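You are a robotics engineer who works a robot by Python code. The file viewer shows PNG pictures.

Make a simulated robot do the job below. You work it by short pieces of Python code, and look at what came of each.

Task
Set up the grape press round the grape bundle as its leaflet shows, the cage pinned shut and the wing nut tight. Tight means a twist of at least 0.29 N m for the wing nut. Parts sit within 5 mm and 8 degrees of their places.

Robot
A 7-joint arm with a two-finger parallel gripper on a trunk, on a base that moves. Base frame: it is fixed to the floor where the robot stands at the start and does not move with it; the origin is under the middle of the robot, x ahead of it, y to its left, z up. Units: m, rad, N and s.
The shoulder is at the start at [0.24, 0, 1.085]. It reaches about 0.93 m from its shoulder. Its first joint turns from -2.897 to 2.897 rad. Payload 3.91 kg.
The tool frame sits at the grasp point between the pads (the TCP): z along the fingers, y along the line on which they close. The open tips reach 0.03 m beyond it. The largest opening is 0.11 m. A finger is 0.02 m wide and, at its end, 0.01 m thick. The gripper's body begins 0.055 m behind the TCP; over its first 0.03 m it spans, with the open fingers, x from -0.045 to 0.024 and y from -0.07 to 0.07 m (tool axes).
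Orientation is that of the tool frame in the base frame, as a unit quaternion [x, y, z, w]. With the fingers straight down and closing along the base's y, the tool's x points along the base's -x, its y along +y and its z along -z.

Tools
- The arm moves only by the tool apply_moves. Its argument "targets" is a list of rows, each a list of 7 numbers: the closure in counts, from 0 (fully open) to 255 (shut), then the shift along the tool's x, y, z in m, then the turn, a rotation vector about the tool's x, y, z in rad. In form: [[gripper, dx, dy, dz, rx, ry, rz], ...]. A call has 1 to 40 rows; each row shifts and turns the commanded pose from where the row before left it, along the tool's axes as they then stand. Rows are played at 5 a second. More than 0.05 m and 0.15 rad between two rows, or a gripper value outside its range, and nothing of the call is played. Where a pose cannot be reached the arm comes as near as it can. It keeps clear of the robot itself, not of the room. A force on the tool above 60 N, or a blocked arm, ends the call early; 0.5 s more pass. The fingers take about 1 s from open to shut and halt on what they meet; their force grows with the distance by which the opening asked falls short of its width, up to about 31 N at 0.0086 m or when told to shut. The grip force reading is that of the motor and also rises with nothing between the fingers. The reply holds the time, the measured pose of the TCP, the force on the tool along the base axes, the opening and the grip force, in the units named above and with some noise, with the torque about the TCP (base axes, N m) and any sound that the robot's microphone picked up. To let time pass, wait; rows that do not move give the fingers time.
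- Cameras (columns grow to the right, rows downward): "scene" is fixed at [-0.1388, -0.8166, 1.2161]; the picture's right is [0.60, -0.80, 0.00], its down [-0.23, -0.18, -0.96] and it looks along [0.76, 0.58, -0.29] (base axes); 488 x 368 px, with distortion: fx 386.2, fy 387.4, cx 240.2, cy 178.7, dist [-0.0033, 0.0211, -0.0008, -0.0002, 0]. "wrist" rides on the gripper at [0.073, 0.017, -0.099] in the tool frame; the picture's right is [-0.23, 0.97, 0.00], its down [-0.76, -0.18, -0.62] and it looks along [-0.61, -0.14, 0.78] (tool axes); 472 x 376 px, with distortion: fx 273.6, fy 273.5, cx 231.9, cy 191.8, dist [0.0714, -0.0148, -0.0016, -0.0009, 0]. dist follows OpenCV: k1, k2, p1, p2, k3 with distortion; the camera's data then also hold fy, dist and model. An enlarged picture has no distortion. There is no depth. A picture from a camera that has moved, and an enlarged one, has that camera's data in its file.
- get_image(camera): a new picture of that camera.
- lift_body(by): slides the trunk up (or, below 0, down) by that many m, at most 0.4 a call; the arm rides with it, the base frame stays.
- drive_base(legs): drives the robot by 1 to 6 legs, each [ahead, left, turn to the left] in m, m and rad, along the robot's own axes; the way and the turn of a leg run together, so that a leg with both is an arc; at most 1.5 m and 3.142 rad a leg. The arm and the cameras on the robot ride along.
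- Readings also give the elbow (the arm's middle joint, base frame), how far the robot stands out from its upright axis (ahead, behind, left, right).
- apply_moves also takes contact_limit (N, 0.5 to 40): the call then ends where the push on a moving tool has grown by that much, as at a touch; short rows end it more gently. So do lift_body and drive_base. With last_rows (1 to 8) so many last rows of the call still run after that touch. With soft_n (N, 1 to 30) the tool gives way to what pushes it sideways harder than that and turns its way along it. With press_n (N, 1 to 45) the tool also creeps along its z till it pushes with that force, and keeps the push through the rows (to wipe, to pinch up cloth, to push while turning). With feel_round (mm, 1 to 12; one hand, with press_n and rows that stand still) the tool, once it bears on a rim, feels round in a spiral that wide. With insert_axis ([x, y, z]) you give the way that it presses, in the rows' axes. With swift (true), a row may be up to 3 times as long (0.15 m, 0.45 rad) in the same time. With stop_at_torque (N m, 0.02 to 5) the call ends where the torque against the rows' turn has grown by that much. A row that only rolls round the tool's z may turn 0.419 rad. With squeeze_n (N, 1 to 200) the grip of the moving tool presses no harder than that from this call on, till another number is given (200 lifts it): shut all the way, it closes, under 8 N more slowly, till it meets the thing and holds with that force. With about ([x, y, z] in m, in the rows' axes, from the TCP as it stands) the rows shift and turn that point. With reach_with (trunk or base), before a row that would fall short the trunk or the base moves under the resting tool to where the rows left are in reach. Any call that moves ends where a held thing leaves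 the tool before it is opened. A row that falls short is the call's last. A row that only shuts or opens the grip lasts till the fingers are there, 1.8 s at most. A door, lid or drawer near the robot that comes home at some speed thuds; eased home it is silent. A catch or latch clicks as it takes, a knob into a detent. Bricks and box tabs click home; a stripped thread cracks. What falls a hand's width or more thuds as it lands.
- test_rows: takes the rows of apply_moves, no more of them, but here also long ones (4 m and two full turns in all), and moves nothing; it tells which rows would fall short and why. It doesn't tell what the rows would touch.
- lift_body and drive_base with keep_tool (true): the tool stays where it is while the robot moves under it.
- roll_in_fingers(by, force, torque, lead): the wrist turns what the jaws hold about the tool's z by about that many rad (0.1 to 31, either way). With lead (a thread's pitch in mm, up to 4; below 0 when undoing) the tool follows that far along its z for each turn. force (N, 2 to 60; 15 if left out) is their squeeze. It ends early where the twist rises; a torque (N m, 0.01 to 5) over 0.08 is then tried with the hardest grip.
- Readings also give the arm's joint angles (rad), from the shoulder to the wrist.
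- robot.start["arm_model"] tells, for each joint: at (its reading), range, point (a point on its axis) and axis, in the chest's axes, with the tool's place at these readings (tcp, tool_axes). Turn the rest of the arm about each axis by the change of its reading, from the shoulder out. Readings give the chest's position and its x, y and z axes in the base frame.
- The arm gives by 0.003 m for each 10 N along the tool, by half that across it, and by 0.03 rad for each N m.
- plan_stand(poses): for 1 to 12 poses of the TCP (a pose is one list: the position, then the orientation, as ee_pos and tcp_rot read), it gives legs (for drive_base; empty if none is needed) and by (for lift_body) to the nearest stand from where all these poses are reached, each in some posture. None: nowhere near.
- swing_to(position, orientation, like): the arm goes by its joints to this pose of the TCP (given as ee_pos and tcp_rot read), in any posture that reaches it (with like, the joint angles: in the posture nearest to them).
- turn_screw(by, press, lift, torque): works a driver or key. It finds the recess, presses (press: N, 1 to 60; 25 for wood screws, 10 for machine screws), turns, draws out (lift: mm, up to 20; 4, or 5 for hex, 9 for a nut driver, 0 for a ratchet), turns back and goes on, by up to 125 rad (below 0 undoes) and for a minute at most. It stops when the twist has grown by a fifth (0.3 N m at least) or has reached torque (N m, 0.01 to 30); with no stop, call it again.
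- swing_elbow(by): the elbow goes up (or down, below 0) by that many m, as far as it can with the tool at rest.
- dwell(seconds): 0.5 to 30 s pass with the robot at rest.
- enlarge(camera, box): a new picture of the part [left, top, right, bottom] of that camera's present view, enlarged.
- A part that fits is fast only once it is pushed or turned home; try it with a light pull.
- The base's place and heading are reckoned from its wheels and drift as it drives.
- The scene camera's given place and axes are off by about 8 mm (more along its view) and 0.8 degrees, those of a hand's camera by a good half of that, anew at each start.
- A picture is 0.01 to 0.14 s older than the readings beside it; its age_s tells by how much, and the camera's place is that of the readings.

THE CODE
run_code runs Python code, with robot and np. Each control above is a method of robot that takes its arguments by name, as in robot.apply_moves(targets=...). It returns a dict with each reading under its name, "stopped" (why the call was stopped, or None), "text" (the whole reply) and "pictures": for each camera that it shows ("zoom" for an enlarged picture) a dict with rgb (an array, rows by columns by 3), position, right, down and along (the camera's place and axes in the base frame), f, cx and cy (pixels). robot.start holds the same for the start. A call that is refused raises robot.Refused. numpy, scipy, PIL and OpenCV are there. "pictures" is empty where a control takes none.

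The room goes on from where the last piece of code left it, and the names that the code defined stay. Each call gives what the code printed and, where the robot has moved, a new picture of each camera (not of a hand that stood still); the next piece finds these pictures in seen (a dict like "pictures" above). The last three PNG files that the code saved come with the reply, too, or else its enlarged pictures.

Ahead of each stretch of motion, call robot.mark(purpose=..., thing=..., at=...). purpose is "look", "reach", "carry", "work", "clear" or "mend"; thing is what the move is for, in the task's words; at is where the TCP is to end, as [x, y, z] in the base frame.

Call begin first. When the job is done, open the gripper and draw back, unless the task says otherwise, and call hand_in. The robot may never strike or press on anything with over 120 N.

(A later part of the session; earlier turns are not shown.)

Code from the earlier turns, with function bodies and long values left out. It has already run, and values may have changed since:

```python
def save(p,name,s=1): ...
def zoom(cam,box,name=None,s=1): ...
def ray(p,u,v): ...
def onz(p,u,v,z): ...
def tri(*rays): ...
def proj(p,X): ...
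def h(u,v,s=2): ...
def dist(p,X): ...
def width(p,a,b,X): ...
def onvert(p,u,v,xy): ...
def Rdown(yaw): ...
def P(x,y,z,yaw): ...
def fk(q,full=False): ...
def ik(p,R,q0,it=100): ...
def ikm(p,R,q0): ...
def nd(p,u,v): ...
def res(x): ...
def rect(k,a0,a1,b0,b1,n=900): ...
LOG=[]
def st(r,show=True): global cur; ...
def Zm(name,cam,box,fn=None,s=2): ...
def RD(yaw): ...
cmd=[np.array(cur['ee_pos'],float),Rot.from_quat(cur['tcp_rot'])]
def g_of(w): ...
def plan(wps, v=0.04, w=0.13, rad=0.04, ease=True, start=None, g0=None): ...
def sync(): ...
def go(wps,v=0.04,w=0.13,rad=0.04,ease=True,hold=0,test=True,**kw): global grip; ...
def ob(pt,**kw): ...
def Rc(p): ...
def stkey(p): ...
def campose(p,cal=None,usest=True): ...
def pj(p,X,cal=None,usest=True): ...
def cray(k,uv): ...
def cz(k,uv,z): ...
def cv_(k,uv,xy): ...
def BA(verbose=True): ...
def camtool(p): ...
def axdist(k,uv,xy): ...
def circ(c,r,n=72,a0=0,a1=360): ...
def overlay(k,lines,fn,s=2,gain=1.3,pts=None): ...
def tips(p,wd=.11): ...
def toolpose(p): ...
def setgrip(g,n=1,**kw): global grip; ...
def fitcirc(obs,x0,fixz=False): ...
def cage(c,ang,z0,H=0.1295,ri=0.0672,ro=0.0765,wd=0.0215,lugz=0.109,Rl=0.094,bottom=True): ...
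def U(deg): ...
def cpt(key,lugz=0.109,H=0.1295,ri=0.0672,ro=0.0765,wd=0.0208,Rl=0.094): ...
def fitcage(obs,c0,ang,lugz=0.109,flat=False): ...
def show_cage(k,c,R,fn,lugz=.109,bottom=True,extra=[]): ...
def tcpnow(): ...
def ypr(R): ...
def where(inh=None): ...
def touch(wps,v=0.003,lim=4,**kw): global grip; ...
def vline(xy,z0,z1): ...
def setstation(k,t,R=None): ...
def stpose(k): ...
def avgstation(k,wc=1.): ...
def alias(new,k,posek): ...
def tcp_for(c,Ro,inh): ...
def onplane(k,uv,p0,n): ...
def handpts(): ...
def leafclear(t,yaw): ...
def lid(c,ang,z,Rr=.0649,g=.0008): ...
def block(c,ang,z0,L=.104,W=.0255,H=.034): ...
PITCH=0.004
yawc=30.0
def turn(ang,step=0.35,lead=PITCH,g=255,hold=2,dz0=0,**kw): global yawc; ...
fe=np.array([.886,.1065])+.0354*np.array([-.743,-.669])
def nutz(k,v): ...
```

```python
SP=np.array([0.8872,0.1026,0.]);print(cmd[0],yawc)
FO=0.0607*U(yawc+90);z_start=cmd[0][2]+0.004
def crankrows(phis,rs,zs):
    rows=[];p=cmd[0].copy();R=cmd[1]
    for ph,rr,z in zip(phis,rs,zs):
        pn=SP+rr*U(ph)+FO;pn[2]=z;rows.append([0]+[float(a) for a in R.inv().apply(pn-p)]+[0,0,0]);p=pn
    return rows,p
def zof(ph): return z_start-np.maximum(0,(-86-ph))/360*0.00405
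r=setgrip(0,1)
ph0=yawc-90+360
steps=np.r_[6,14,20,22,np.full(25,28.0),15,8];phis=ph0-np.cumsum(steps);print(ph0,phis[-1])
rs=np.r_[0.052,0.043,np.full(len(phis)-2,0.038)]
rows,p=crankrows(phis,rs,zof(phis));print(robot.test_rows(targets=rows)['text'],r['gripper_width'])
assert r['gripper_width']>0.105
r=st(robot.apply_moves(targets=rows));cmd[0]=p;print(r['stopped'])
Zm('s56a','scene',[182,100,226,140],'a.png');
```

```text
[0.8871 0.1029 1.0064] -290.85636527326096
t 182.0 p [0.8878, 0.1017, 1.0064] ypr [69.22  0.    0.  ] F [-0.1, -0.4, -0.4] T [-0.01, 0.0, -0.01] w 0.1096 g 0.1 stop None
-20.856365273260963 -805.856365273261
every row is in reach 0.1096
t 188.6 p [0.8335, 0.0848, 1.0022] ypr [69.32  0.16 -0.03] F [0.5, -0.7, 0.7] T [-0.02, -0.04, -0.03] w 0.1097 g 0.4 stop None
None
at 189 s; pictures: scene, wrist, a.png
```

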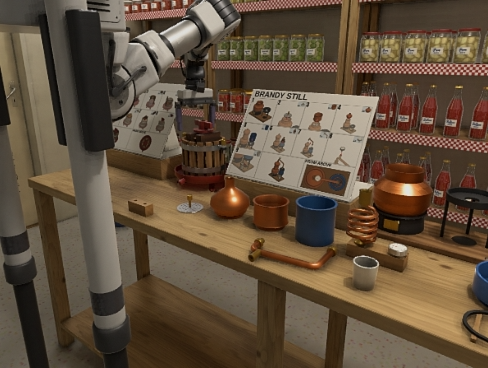

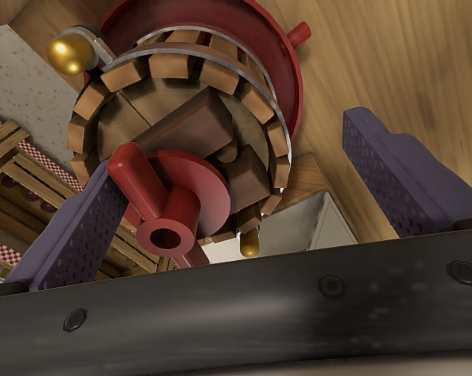

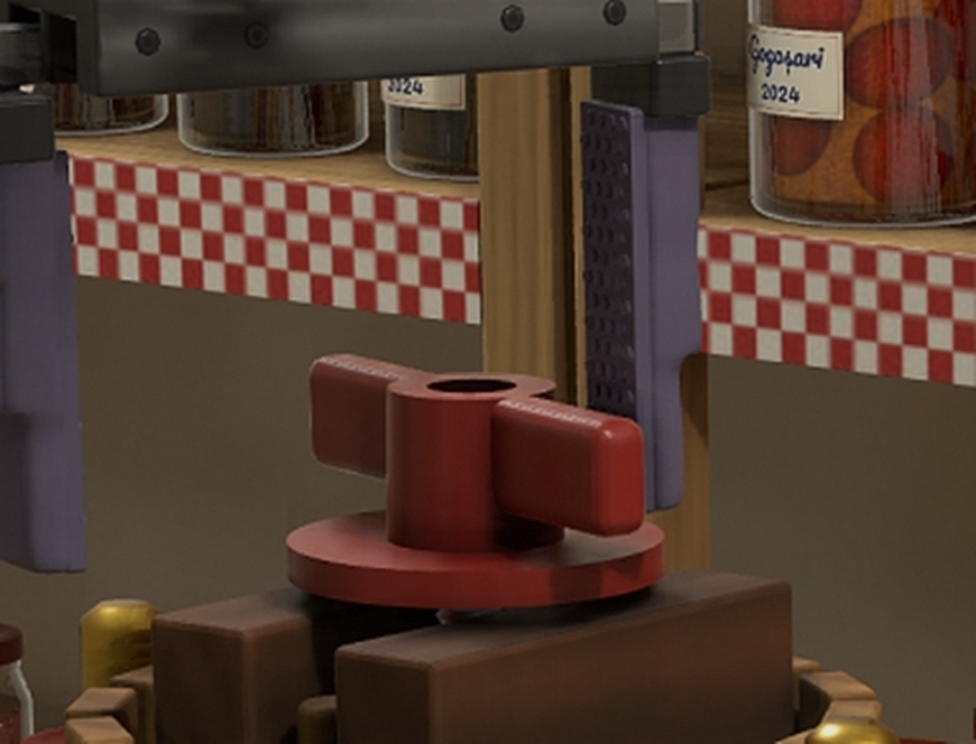

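```python
zn=nutz('s56a',607);print('nut bottom',zn)
Zm('w56a','wrist',[70,110,270,270],'a.png');t,R=avgstation('w56a',wc=.5)
a=cz('s56a',(625,424),zn+.0355);b=cz('s56a',(325,358),zn+.0355);e=b-a;print(a,b,np.degrees(np.arctan2(e[1],e[0])))
```

```text
nut bottom 0.955205914049029
[0.8714 0.055  0.9907] [0.8947 0.1522 0.9907] 76.52253163323982
at 189 s; pictures: a.png
```

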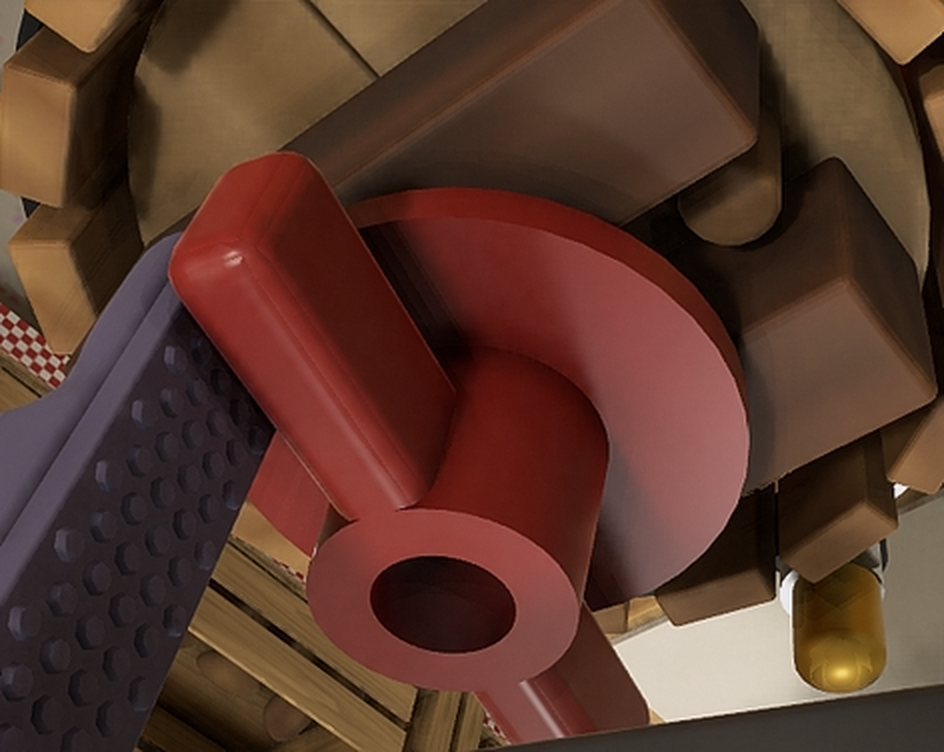

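```python
steps=np.r_[10,20,np.full(13,27.0),19,10];phis=-805.86-np.cumsum(steps);print(phis[-1])
rows,p=crankrows(phis,np.full(len(phis),.038),zof(phis))
r=st(robot.apply_moves(targets=rows));cmd[0]=p;grip=0
Zm('s57a','scene',[182,100,226,140],'a.png');Zm('w57a','wrist',[20,60,300,290],'b.png');t,R=avgstation('w57a',wc=.5)
```

```text
-1215.8600000000001
t 192.3 p [0.8037, 0.0933, 0.9976] ypr [68.9   0.35 -0.31] F [4.8, -5.8, -0.8] T [-0.05, -0.04, -0.17] w 0.1097 g 0.1 stop None
at 192 s; pictures: scene, wrist, a.png, b.png
```

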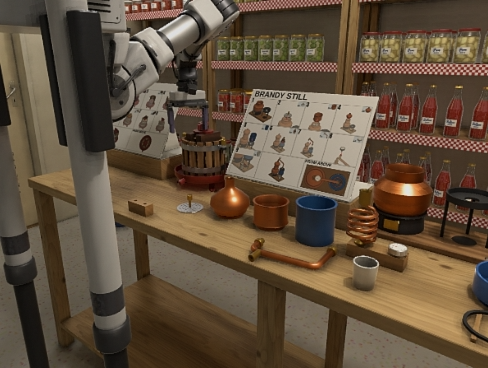

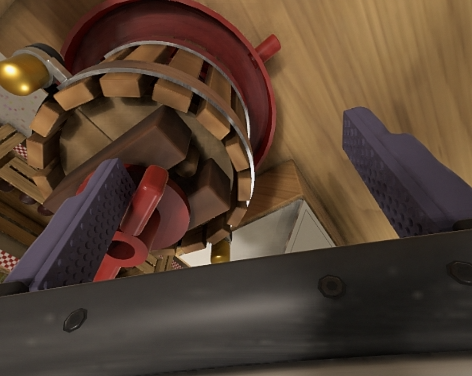

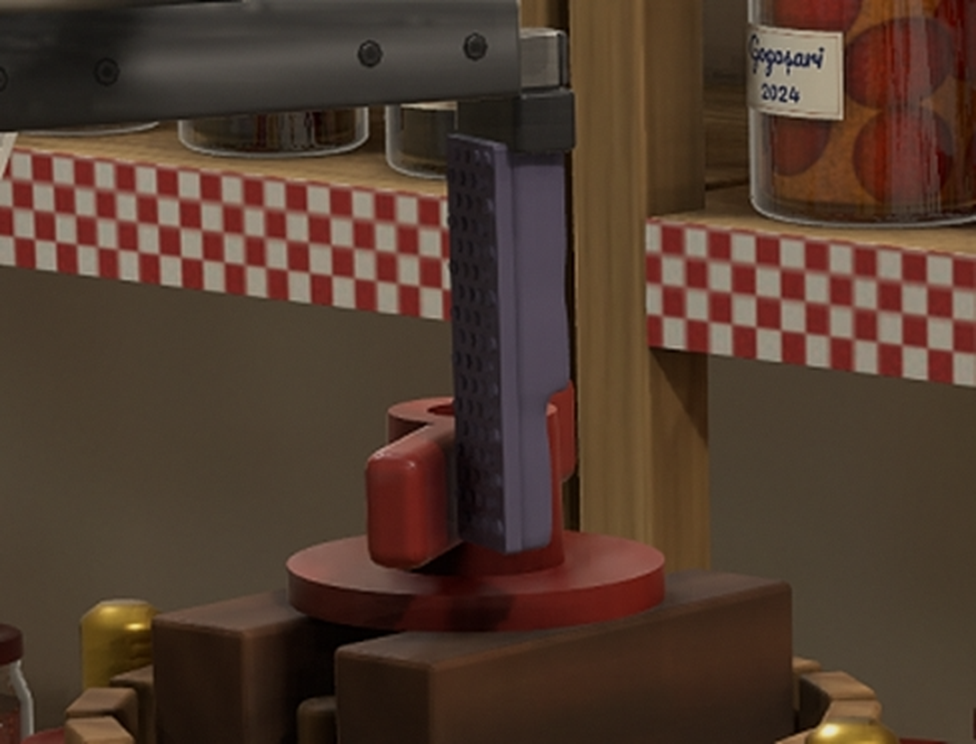

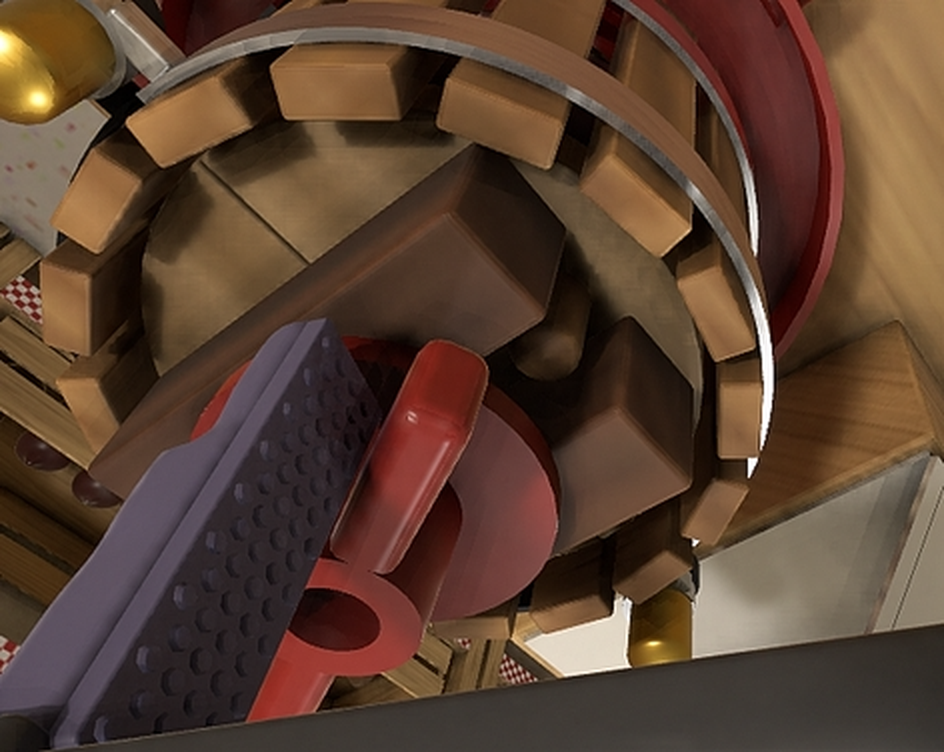

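```python
def twist(r):
    F=np.array(r.get('mean force',r['wrist_force']));d=np.array(r['ee_pos'])-SP
    return r['wrist_torque'][2]+d[0]*F[1]-d[1]*F[0],np.linalg.norm(F[:2])
print(cur['text']);print(twist(cur),nutz('s57a',631))
r=st(robot.dwell(seconds=0.8));print(r['text']);print(twist(r))
print('zero torque z',np.mean([l['wrist_torque'][2] for l in LOG if l['grasp_force']<1 and abs(l['wrist_torque'][2])<.1]))
```

```text
time_s: 192.3
ee_pos: [0.8037, 0.0933, 0.9976]
tcp_rot: [-0.566, 0.825, -0.004, -0.001]
wrist_force: [4.8, -5.8, -0.8]
wrist_torque: [-0.05, -0.04, -0.17]
gripper_width: 0.1097
grasp_force: 0.1
joint angles: [0.11, 2.082, -2.077, 1.435, -0.958, 1.215, 3.014]
elbow: [0.6151, -0.1944, 1.3106]
joints allow a turn about the tool's z of: [0.0, -6.109]
trunk travel left (down, up): [-0.665, 0.018]
robot x, y, heading: [0.0502, -0.1864, -0.007]
stands out: [0.823, 0.34, 0.34, 0.34]
chest position: [0.1917, -0.1872, 1.1488]
chest axes: [[1.0, -0.0032, -0.0003], [0.0032, 1.0, 0.0003], [0.0003, -0.0003, 1.0]]
(np.float64(0.35894000000000015), np.float64(7.528612089887485)) 0.9506849154382135
t 193.1 p [0.8037, 0.0935, 0.9977] ypr [68.65  0.32 -0.06] F [4.3, -4.7, 1.0] T [-0.03, -0.05, -0.24] w 0.1097 g 0.6 stop None
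time_s: 193.1
ee_pos: [0.8037, 0.0935, 0.9977]
tcp_rot: [-0.564, 0.826, -0.002, -0.002]
wrist_force: [4.3, -4.7, 1.0]
mean force: [4.93, -4.87, 0.05]
wrist_torque: [-0.03, -0.05, -0.24]
gripper_width: 0.1097
grasp_force: 0.6
joint angles: [0.11, 2.082, -2.077, 1.435, -0.956, 1.216, 3.016]
elbow: [0.6152, -0.1937, 1.3104]
trunk travel left (down, up): [-0.665, 0.018]
robot x, y, heading: [0.0501, -0.1863, -0.007]
stands out: [0.823, 0.34, 0.34, 0.34]
chest position: [0.1917, -0.1871, 1.1489]
chest axes: [[1.0, -0.0027, -0.0004], [0.0027, 1.0, 0.0004], [0.0004, -0.0004, 1.0]]
(np.float64(0.21150800000000008), np.float64(6.9297763311668295))
zero torque z 0.0027083333333333334
at 193 s; pictures: scene, wrist
```

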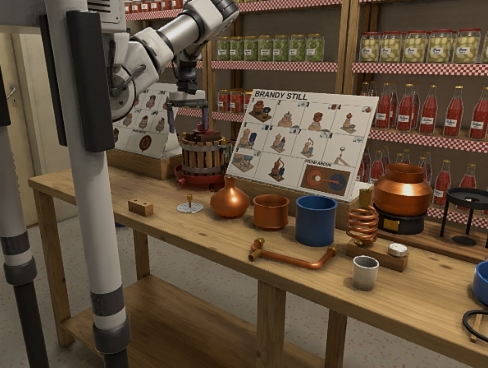

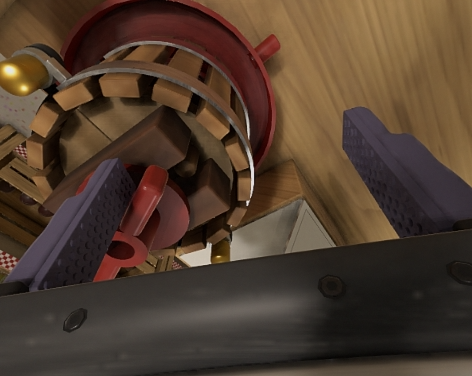

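```python
zt_=.9507+.0355
hc=cz('w57a',(334,619),zt_);wtip=cz('w57a',(437,410),zt_);e=hc-wtip;aw=np.degrees(np.arctan2(e[1],e[0]));print(hc,wtip,aw)
print('scene',np.degrees(np.arctan2(*(np.array([.886,.1065,0])-cz('s57a',(402,455),zt_))[[1,0]])))
robot.mark(purpose='reach',thing='wing nut',at=[0.8872,0.1026,0.9935])
back=SP+0.038*U(-1215.86+8)+FO;back[2]=cmd[0][2]+0.004
upp=back+[0,0,.03]
wps=[(back,yawc),(upp,yawc+3),((0.87,0.1026,1.034),-215,g_of(.075)),((0.8872,0.1026,1.034),aw-180,g_of(.052)),((0.8872,0.1026,1.025),aw-180)]
r=go(wps,v=.02,w=.15,rad=.008)
Zm('w58a','wrist',[130,40,330,260],'a.png');t,R=avgstation('w58a',wc=.5);print(t)
```

```text
[0.8863 0.1027 0.9862] [0.8385 0.0794 0.9862] 26.031444978707814
scene 28.114838690659532
t 198.0 p [0.8876, 0.1021, 1.0251] ypr [-153.65   -0.03    0.11] F [0.1, 0.2, -0.7] T [-0.04, 0.01, 0.01] w 0.0518 g 0.1 stop None
   err mm [ 0.4 -0.5  0.1] rot deg [-0.11 -0.03  0.32] q [0.031, 1.808, -1.758, 0.983, -1.272, 1.552, 0.464] elbow [0.6413, -0.1652, 1.2293]
   joints allow a turn about the tool's z of [2.618, -3.491]
[0.8876 0.1024 1.0249]
at 198 s; pictures: scene, wrist, a.png
```

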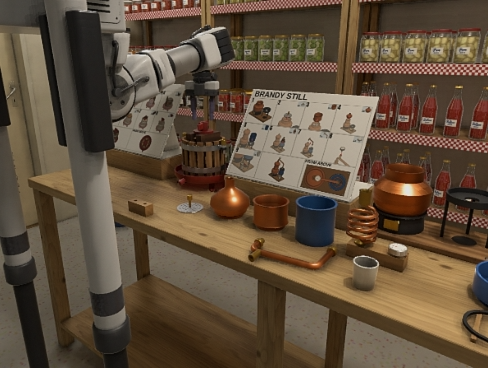

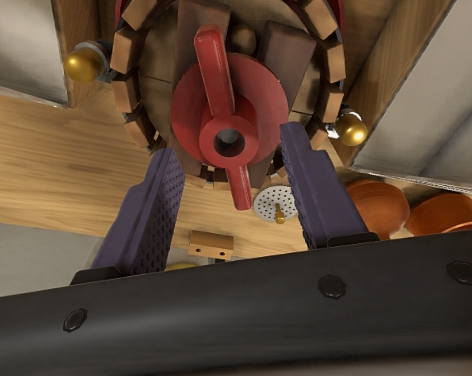

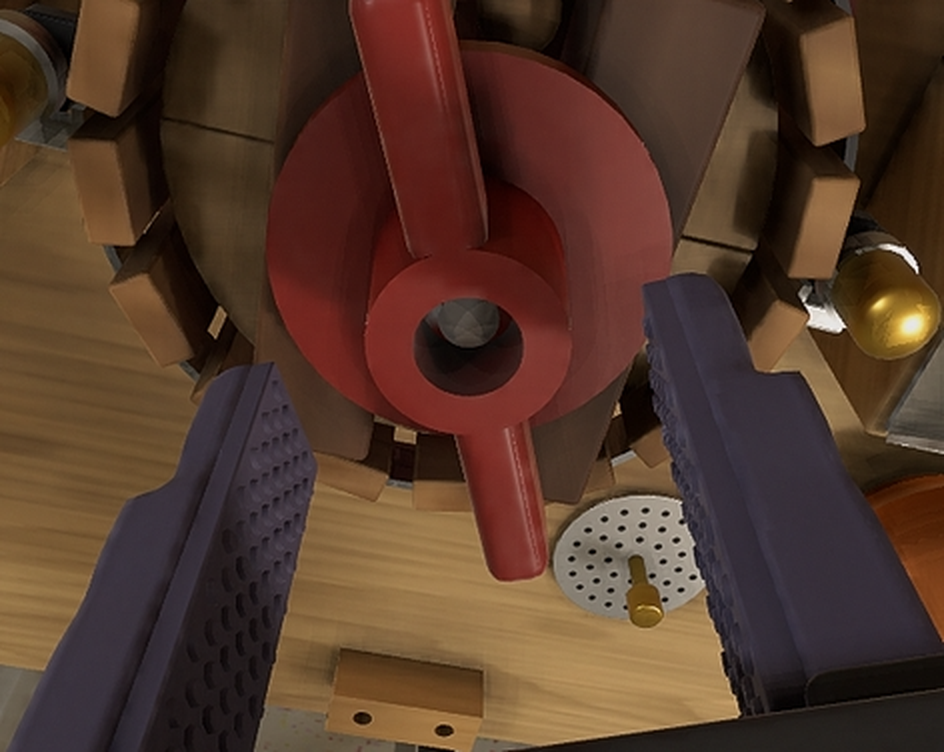

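```python
ho=fitcirc({'w58a':[(414,347),(523,347),(468,298),(468,396)]},[.887,.1026,zt_,.0085],True);print(ho,ho[0][:2]-t[:2])
d=np.clip(ho[0][:2]-t[:2],-.002,.002)
yawc=aw-180
r=go([((0.8872+d[0],0.1026+d[1],0.9935),yawc)],v=.014)
r=setgrip(255,1)
assert .028<r['gripper_width']<.036
robot.mark(purpose='work',thing='wing nut',at=[0.887,0.1026,0.993])
rows=[[255,0,0,0.04/(2*np.pi)*.004,0,0,0.04]]*20
r=st(robot.apply_moves(targets=rows,stop_at_torque=0.40));print(r['text'])
Zm('s59a','scene',[170,110,240,165],'a.png');
```

```text
(array([0.8881, 0.1024, 0.9862, 0.0084]), array([-0.2, -0.2,  0.2,  0.3,  0. ])) [0.0005 0.0001]
t 199.2 p [0.8871, 0.1014, 0.9945] ypr [-153.65   -0.03    0.11] F [0.6, 0.0, -0.4] T [-0.04, -0.02, 0.0] w 0.0518 g 0.0 stop None
   err mm [-0.6 -1.3  1. ] rot deg [-0.11 -0.03  0.32] q [0.037, 1.768, -1.778, 1.004, -1.293, 1.508, 0.476] elbow [0.6443, -0.1682, 1.2126]
   joints allow a turn about the tool's z of [2.618, -3.491]
t 200.2 p [0.8871, 0.1015, 0.9944] ypr [-153.65   -0.03    0.11] F [-0.4, 0.2, 0.1] T [0.01, 0.0, -0.01] w 0.0328 g 31.2 stop None
t 203.3 p [0.8866, 0.1016, 0.9949] ypr [-174.5     0.11    0.01] F [-0.4, 0.5, -0.1] T [-0.01, 0.01, -0.1] w 0.0322 g 30.9 stop stopped in row 10: the torque grew by the amount asked; the commanded pose is now the measured one
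time_s: 203.3
ee_pos: [0.8866, 0.1016, 0.9949]
tcp_rot: [0.999, 0.048, 0.001, 0.0]
wrist_force: [-0.4, 0.5, -0.1]
wrist_torque: [-0.01, 0.01, -0.1]
gripper_width: 0.0322
grasp_force: 30.9
joint angles: [0.035, 1.78, -1.798, 1.007, -1.272, 1.497, 0.836]
elbow: [0.6445, -0.168, 1.2151]
joints allow a turn about the tool's z of: [2.269, -3.84]
trunk travel left (down, up): [-0.664, 0.018]
robot x, y, heading: [0.0501, -0.1863, -0.007]
stands out: [0.937, 0.34, 0.349, 0.34]
chest position: [0.1914, -0.1868, 1.1487]
chest axes: [[1.0, -0.0026, 0.0], [0.0026, 1.0, 0.0], [0.0, 0.0, 1.0]]
stopped in row 10: the torque grew by the amount asked; the commanded pose is now the measured one
at 203 s; pictures: scene, wrist, a.png
```

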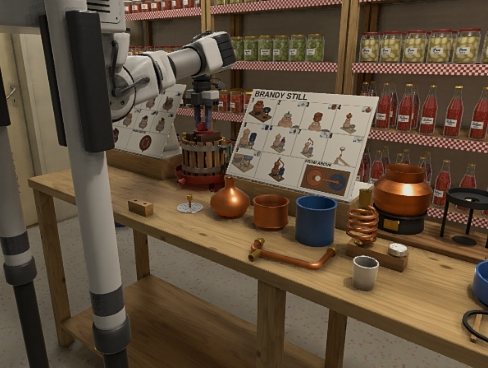

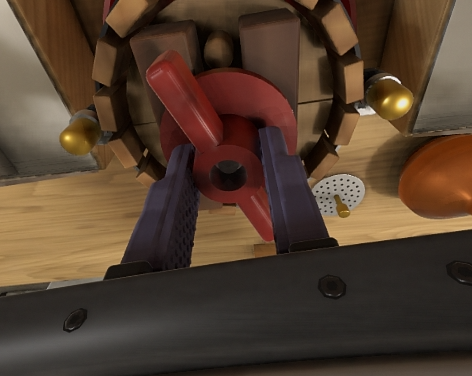

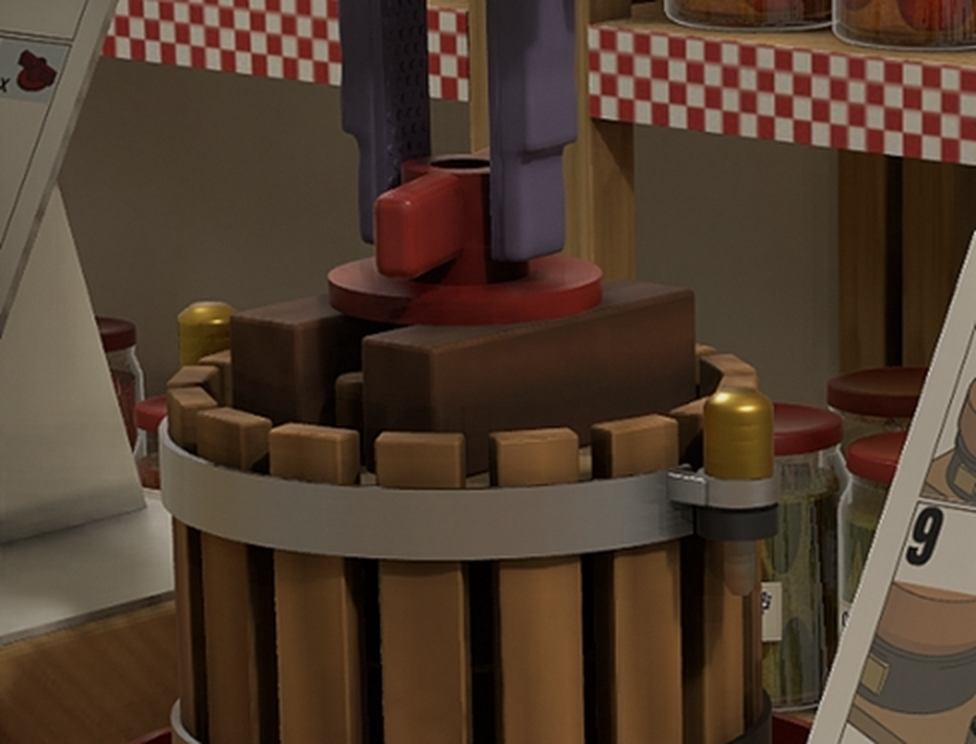

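```python
sync()
Zm('w59a','wrist',[110,30,350,260],'a.png');t,R=avgstation('w59a',wc=.01)
Zm('s59b','scene',[182,100,226,140],'b.png')
a=[cz('w58a',uv,zt_) for uv in [(397,0),(521,580)]];e=a[0]-a[1];print('before',np.degrees(np.arctan2(e[1],e[0])))
```

```text
before 23.629057475644583
at 203 s; pictures: a.png, b.png
```

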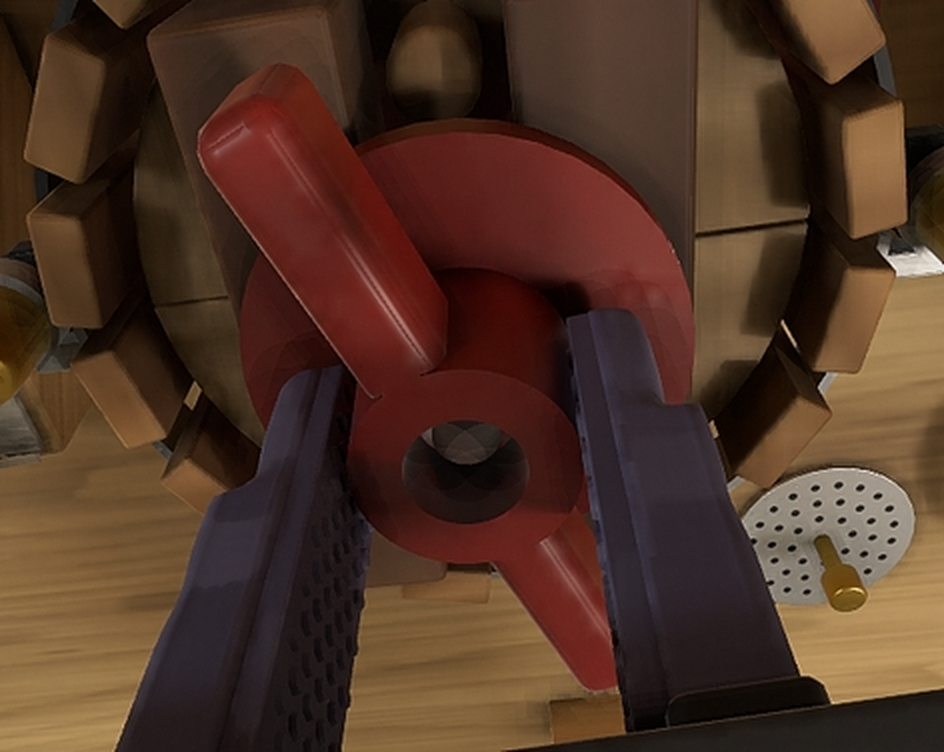

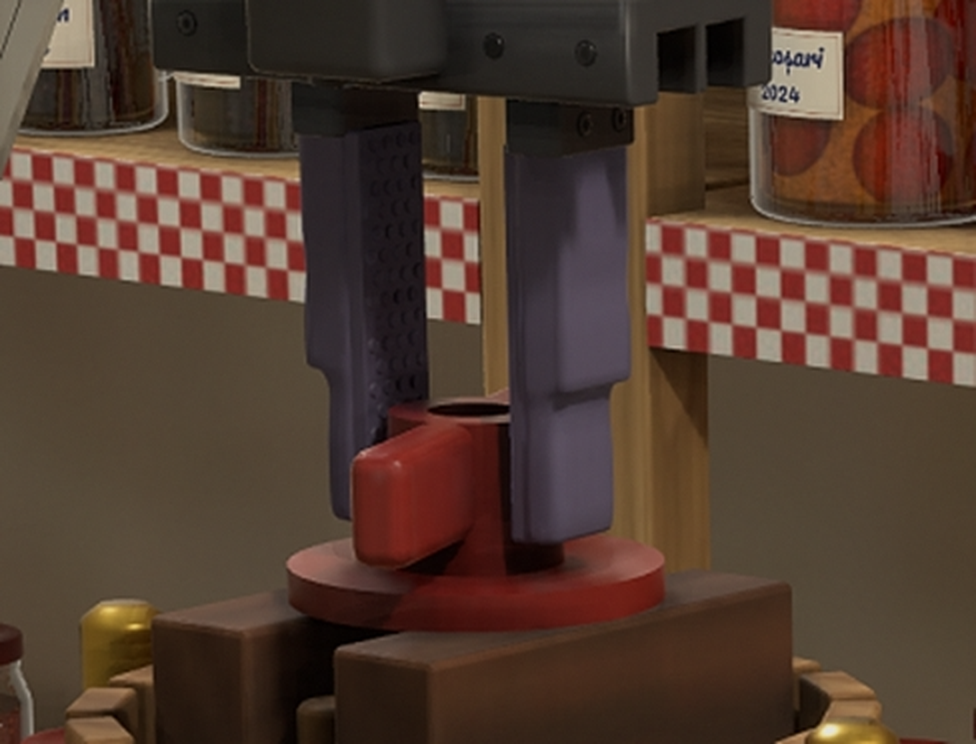

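```python
for i in range(5):
    r=st(robot.apply_moves(targets=[[255,0,0,0,0,0,0.012 if i else 0.016],[255,0,0,0,0,0,0]]))
    if r['stopped'] or r['wrist_torque'][2]>0.36: break
print(r['text'])
Zm('s60a','scene',[182,100,226,140],'a.png');
```

```text
t 203.7 p [0.8866, 0.1016, 0.9949] ypr [-174.5     0.11    0.01] F [0.5, -0.9, 0.0] T [-0.05, 0.05, 0.28] w 0.0322 g 31.0 stop None
t 204.3 p [0.8865, 0.103, 0.9938] ypr [-174.73    0.11    0.01] F [0.4, 0.6, -0.6] T [0.0, 0.03, 0.47] w 0.0322 g 30.9 stop None
time_s: 204.3
ee_pos: [0.8865, 0.103, 0.9938]
tcp_rot: [0.999, 0.046, 0.001, 0.0]
wrist_force: [0.4, 0.6, -0.6]
wrist_torque: [0.0, 0.03, 0.47]
gripper_width: 0.0322
grasp_force: 30.9
joint angles: [0.037, 1.78, -1.798, 1.007, -1.272, 1.497, 0.843]
elbow: [0.6445, -0.168, 1.2151]
joints allow a turn about the tool's z of: [2.269, -3.84]
trunk travel left (down, up): [-0.664, 0.018]
robot x, y, heading: [0.0501, -0.1863, -0.005]
stands out: [0.937, 0.34, 0.349, 0.34]
chest position: [0.1914, -0.1868, 1.1487]
chest axes: [[1.0, -0.0026, 0.0], [0.0026, 1.0, 0.0], [0.0, 0.0, 1.0]]
at 204 s; pictures: scene, wrist, a.png
```

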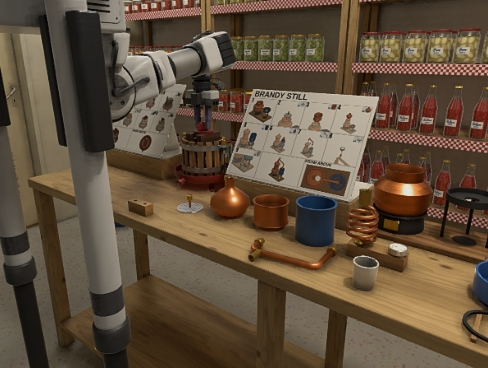

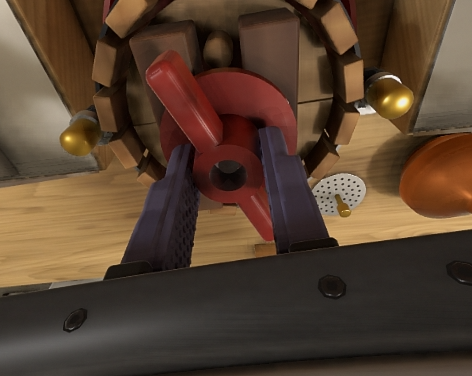

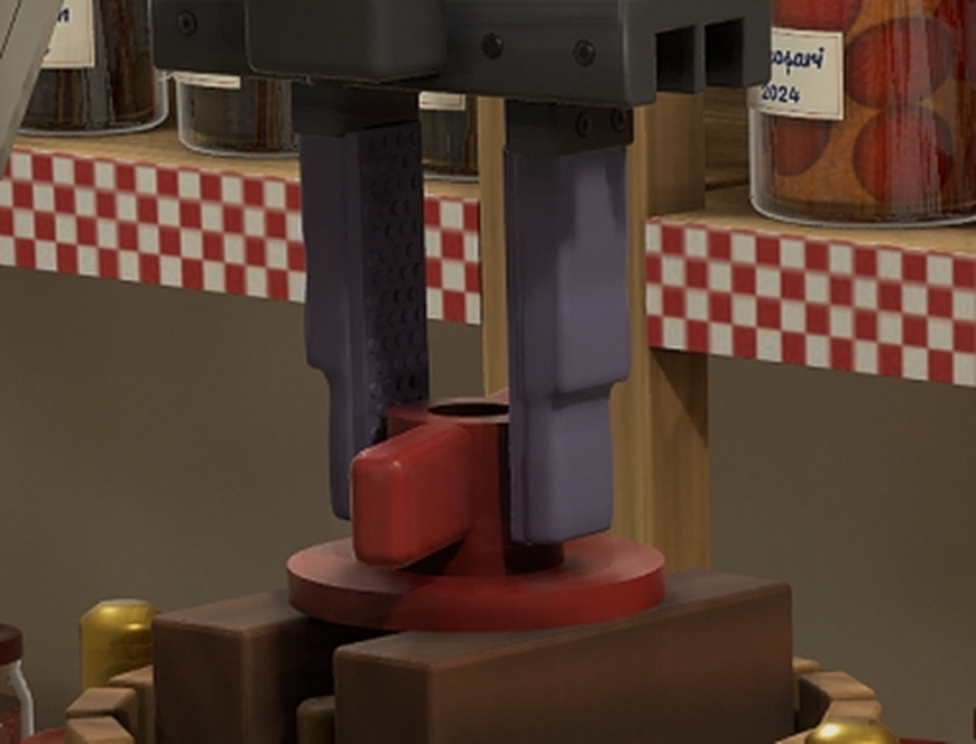

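```python
sync()
robot.mark(purpose='clear',thing='wing nut',at=[0.70,0.08,1.10])
r=setgrip(g_of(.07),1)
r=go([(cmd[0]+[0,0,.04],cmd[1]),((0.865,0.10,1.065),-178,g_of(.09))],v=.03,rad=.015,ease=False)
Zm('w61a','wrist',[60,0,400,230],'a.png');t,R=avgstation('w61a',wc=.5)
C2=np.array([.8872,.1026,.8062])
overlay('w61a',block(C2[:2]+[0,.0237],0,.9162)[1:]+block(C2[:2]-[0,.0237],0,.9162)[1:]+cage(C2,0,.7995,bottom=False)[:8]+cage(C2,180,.7995,bottom=False)[:8],'a.png')
r=go([((0.70,0.08,1.10),-178,0)],v=.04)
Zm('s62a','scene',[165,112,250,195],'b.png')
a=robot.start['pictures']['scene']['rgb'];b=robot.get_image(camera='scene')['pictures']['scene']['rgb']
save(np.r_[a[130:340],b[130:340]],'c.png',2)
```

```text
t 205.3 p [0.8865, 0.1029, 0.9938] ypr [-175.87   -0.      0.11] F [-0.1, 0.5, -0.3] T [-0.02, 0.01, 0.02] w 0.0701 g 0.1 stop None
t 206.4 p [0.8656, 0.1005, 1.0649] ypr [-178.85    0.11    0.12] F [-0.3, -0.2, 0.1] T [0.01, -0.02, -0.01] w 0.0903 g 0.1 stop None
   err mm [ 0.6  0.5 -0.1] rot deg [-0.11 -0.12 -0.85] q [0.077, 1.888, -1.742, 1.084, -1.213, 1.574, 0.955] elbow [0.6369, -0.1792, 1.2551]
   joints allow a turn about the tool's z of [2.094, -3.84]
t 208.0 p [0.7014, 0.0835, 1.1021] ypr [-179.2    -0.23    0.23] F [-0.3, -0.9, 1.1] T [-0.01, 0.0, 0.0] w 0.1078 g 0.0 stop None
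   err mm [1.4 3.5 2.1] rot deg [-0.23  0.23 -1.2 ] q [0.344, 1.951, -1.48, 1.749, -1.178, 1.592, 1.408] elbow [0.6156, -0.2667, 1.2862]
   joints allow a turn about the tool's z of [1.571, -4.363]
at 208 s; pictures: scene, wrist, a.png, b.png, c.png
```

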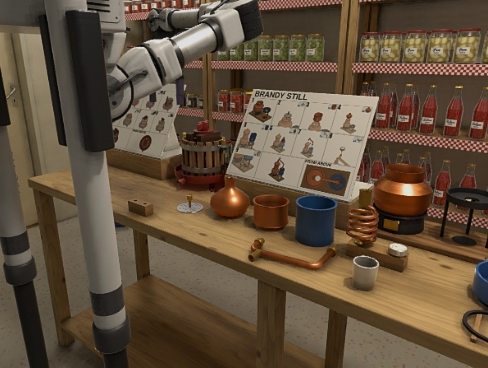

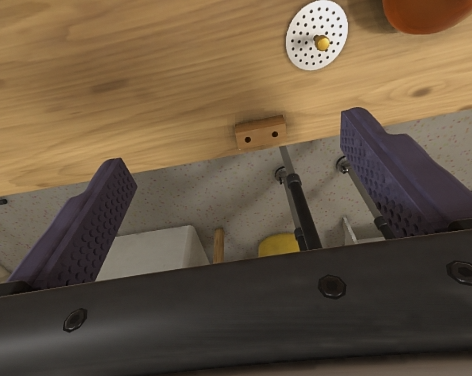

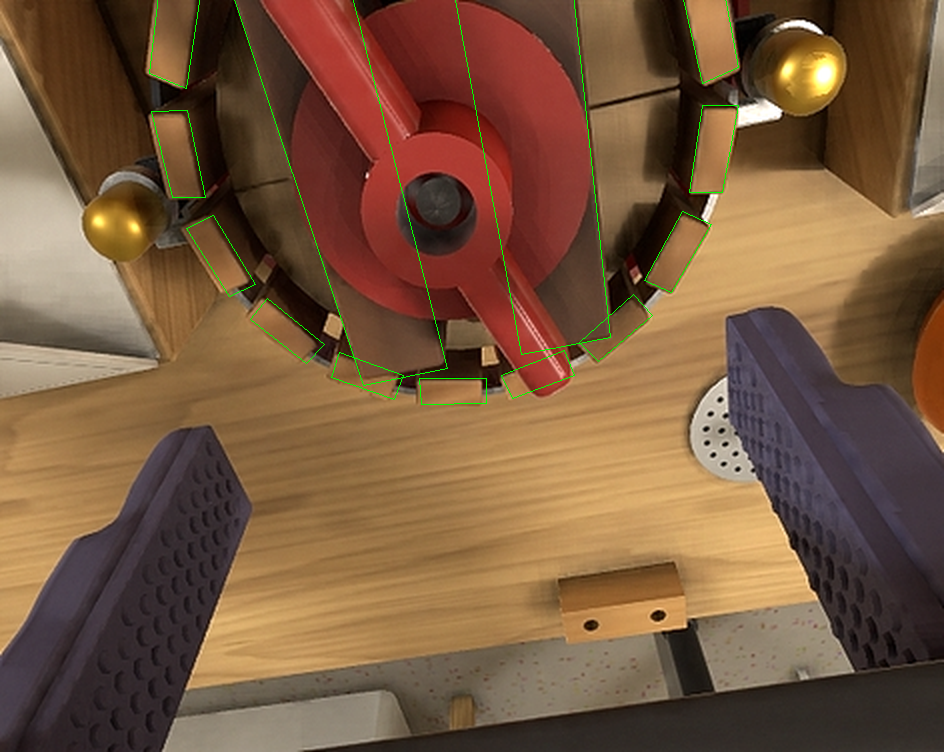

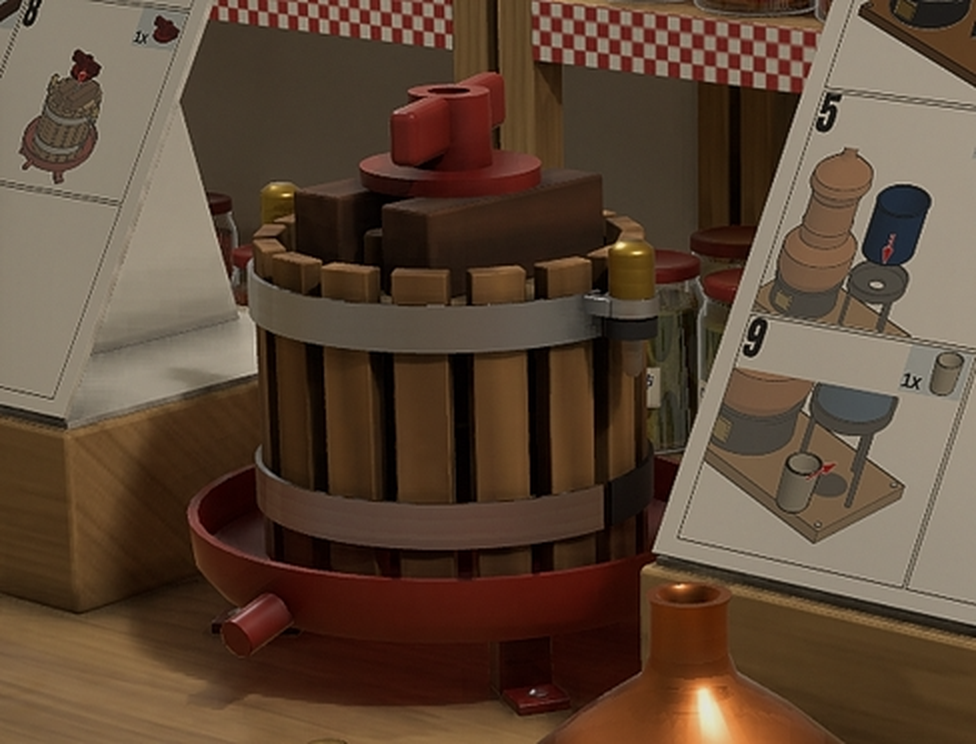

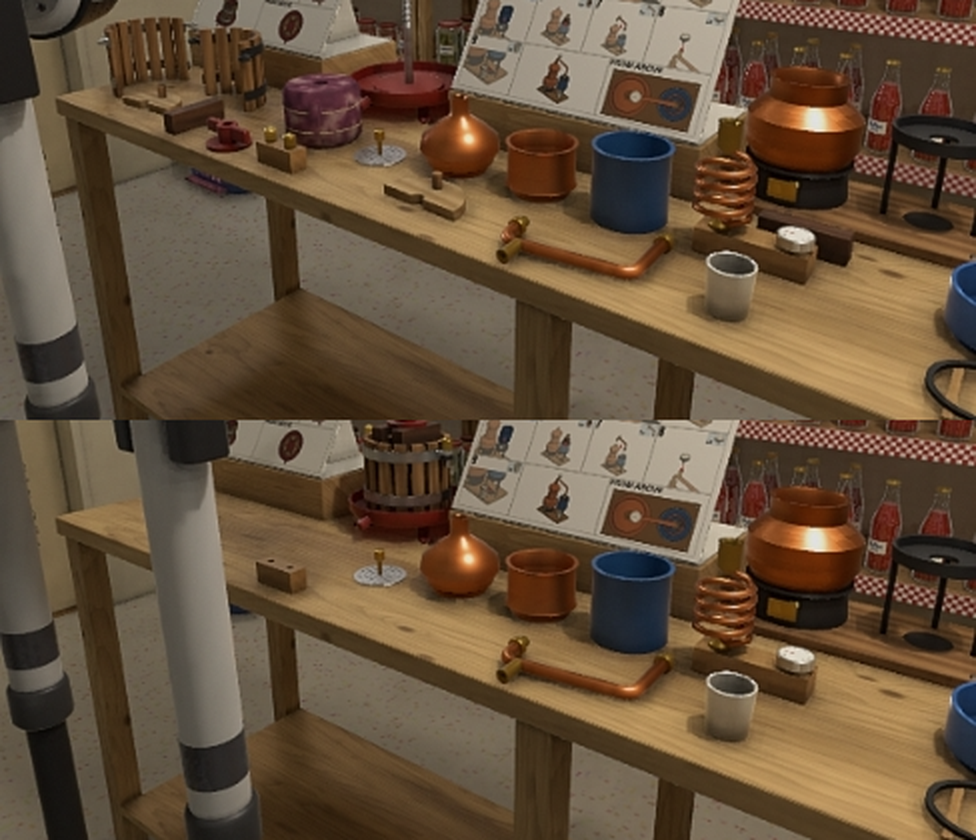

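Request:
hand_in()

```text
Handed in.
```

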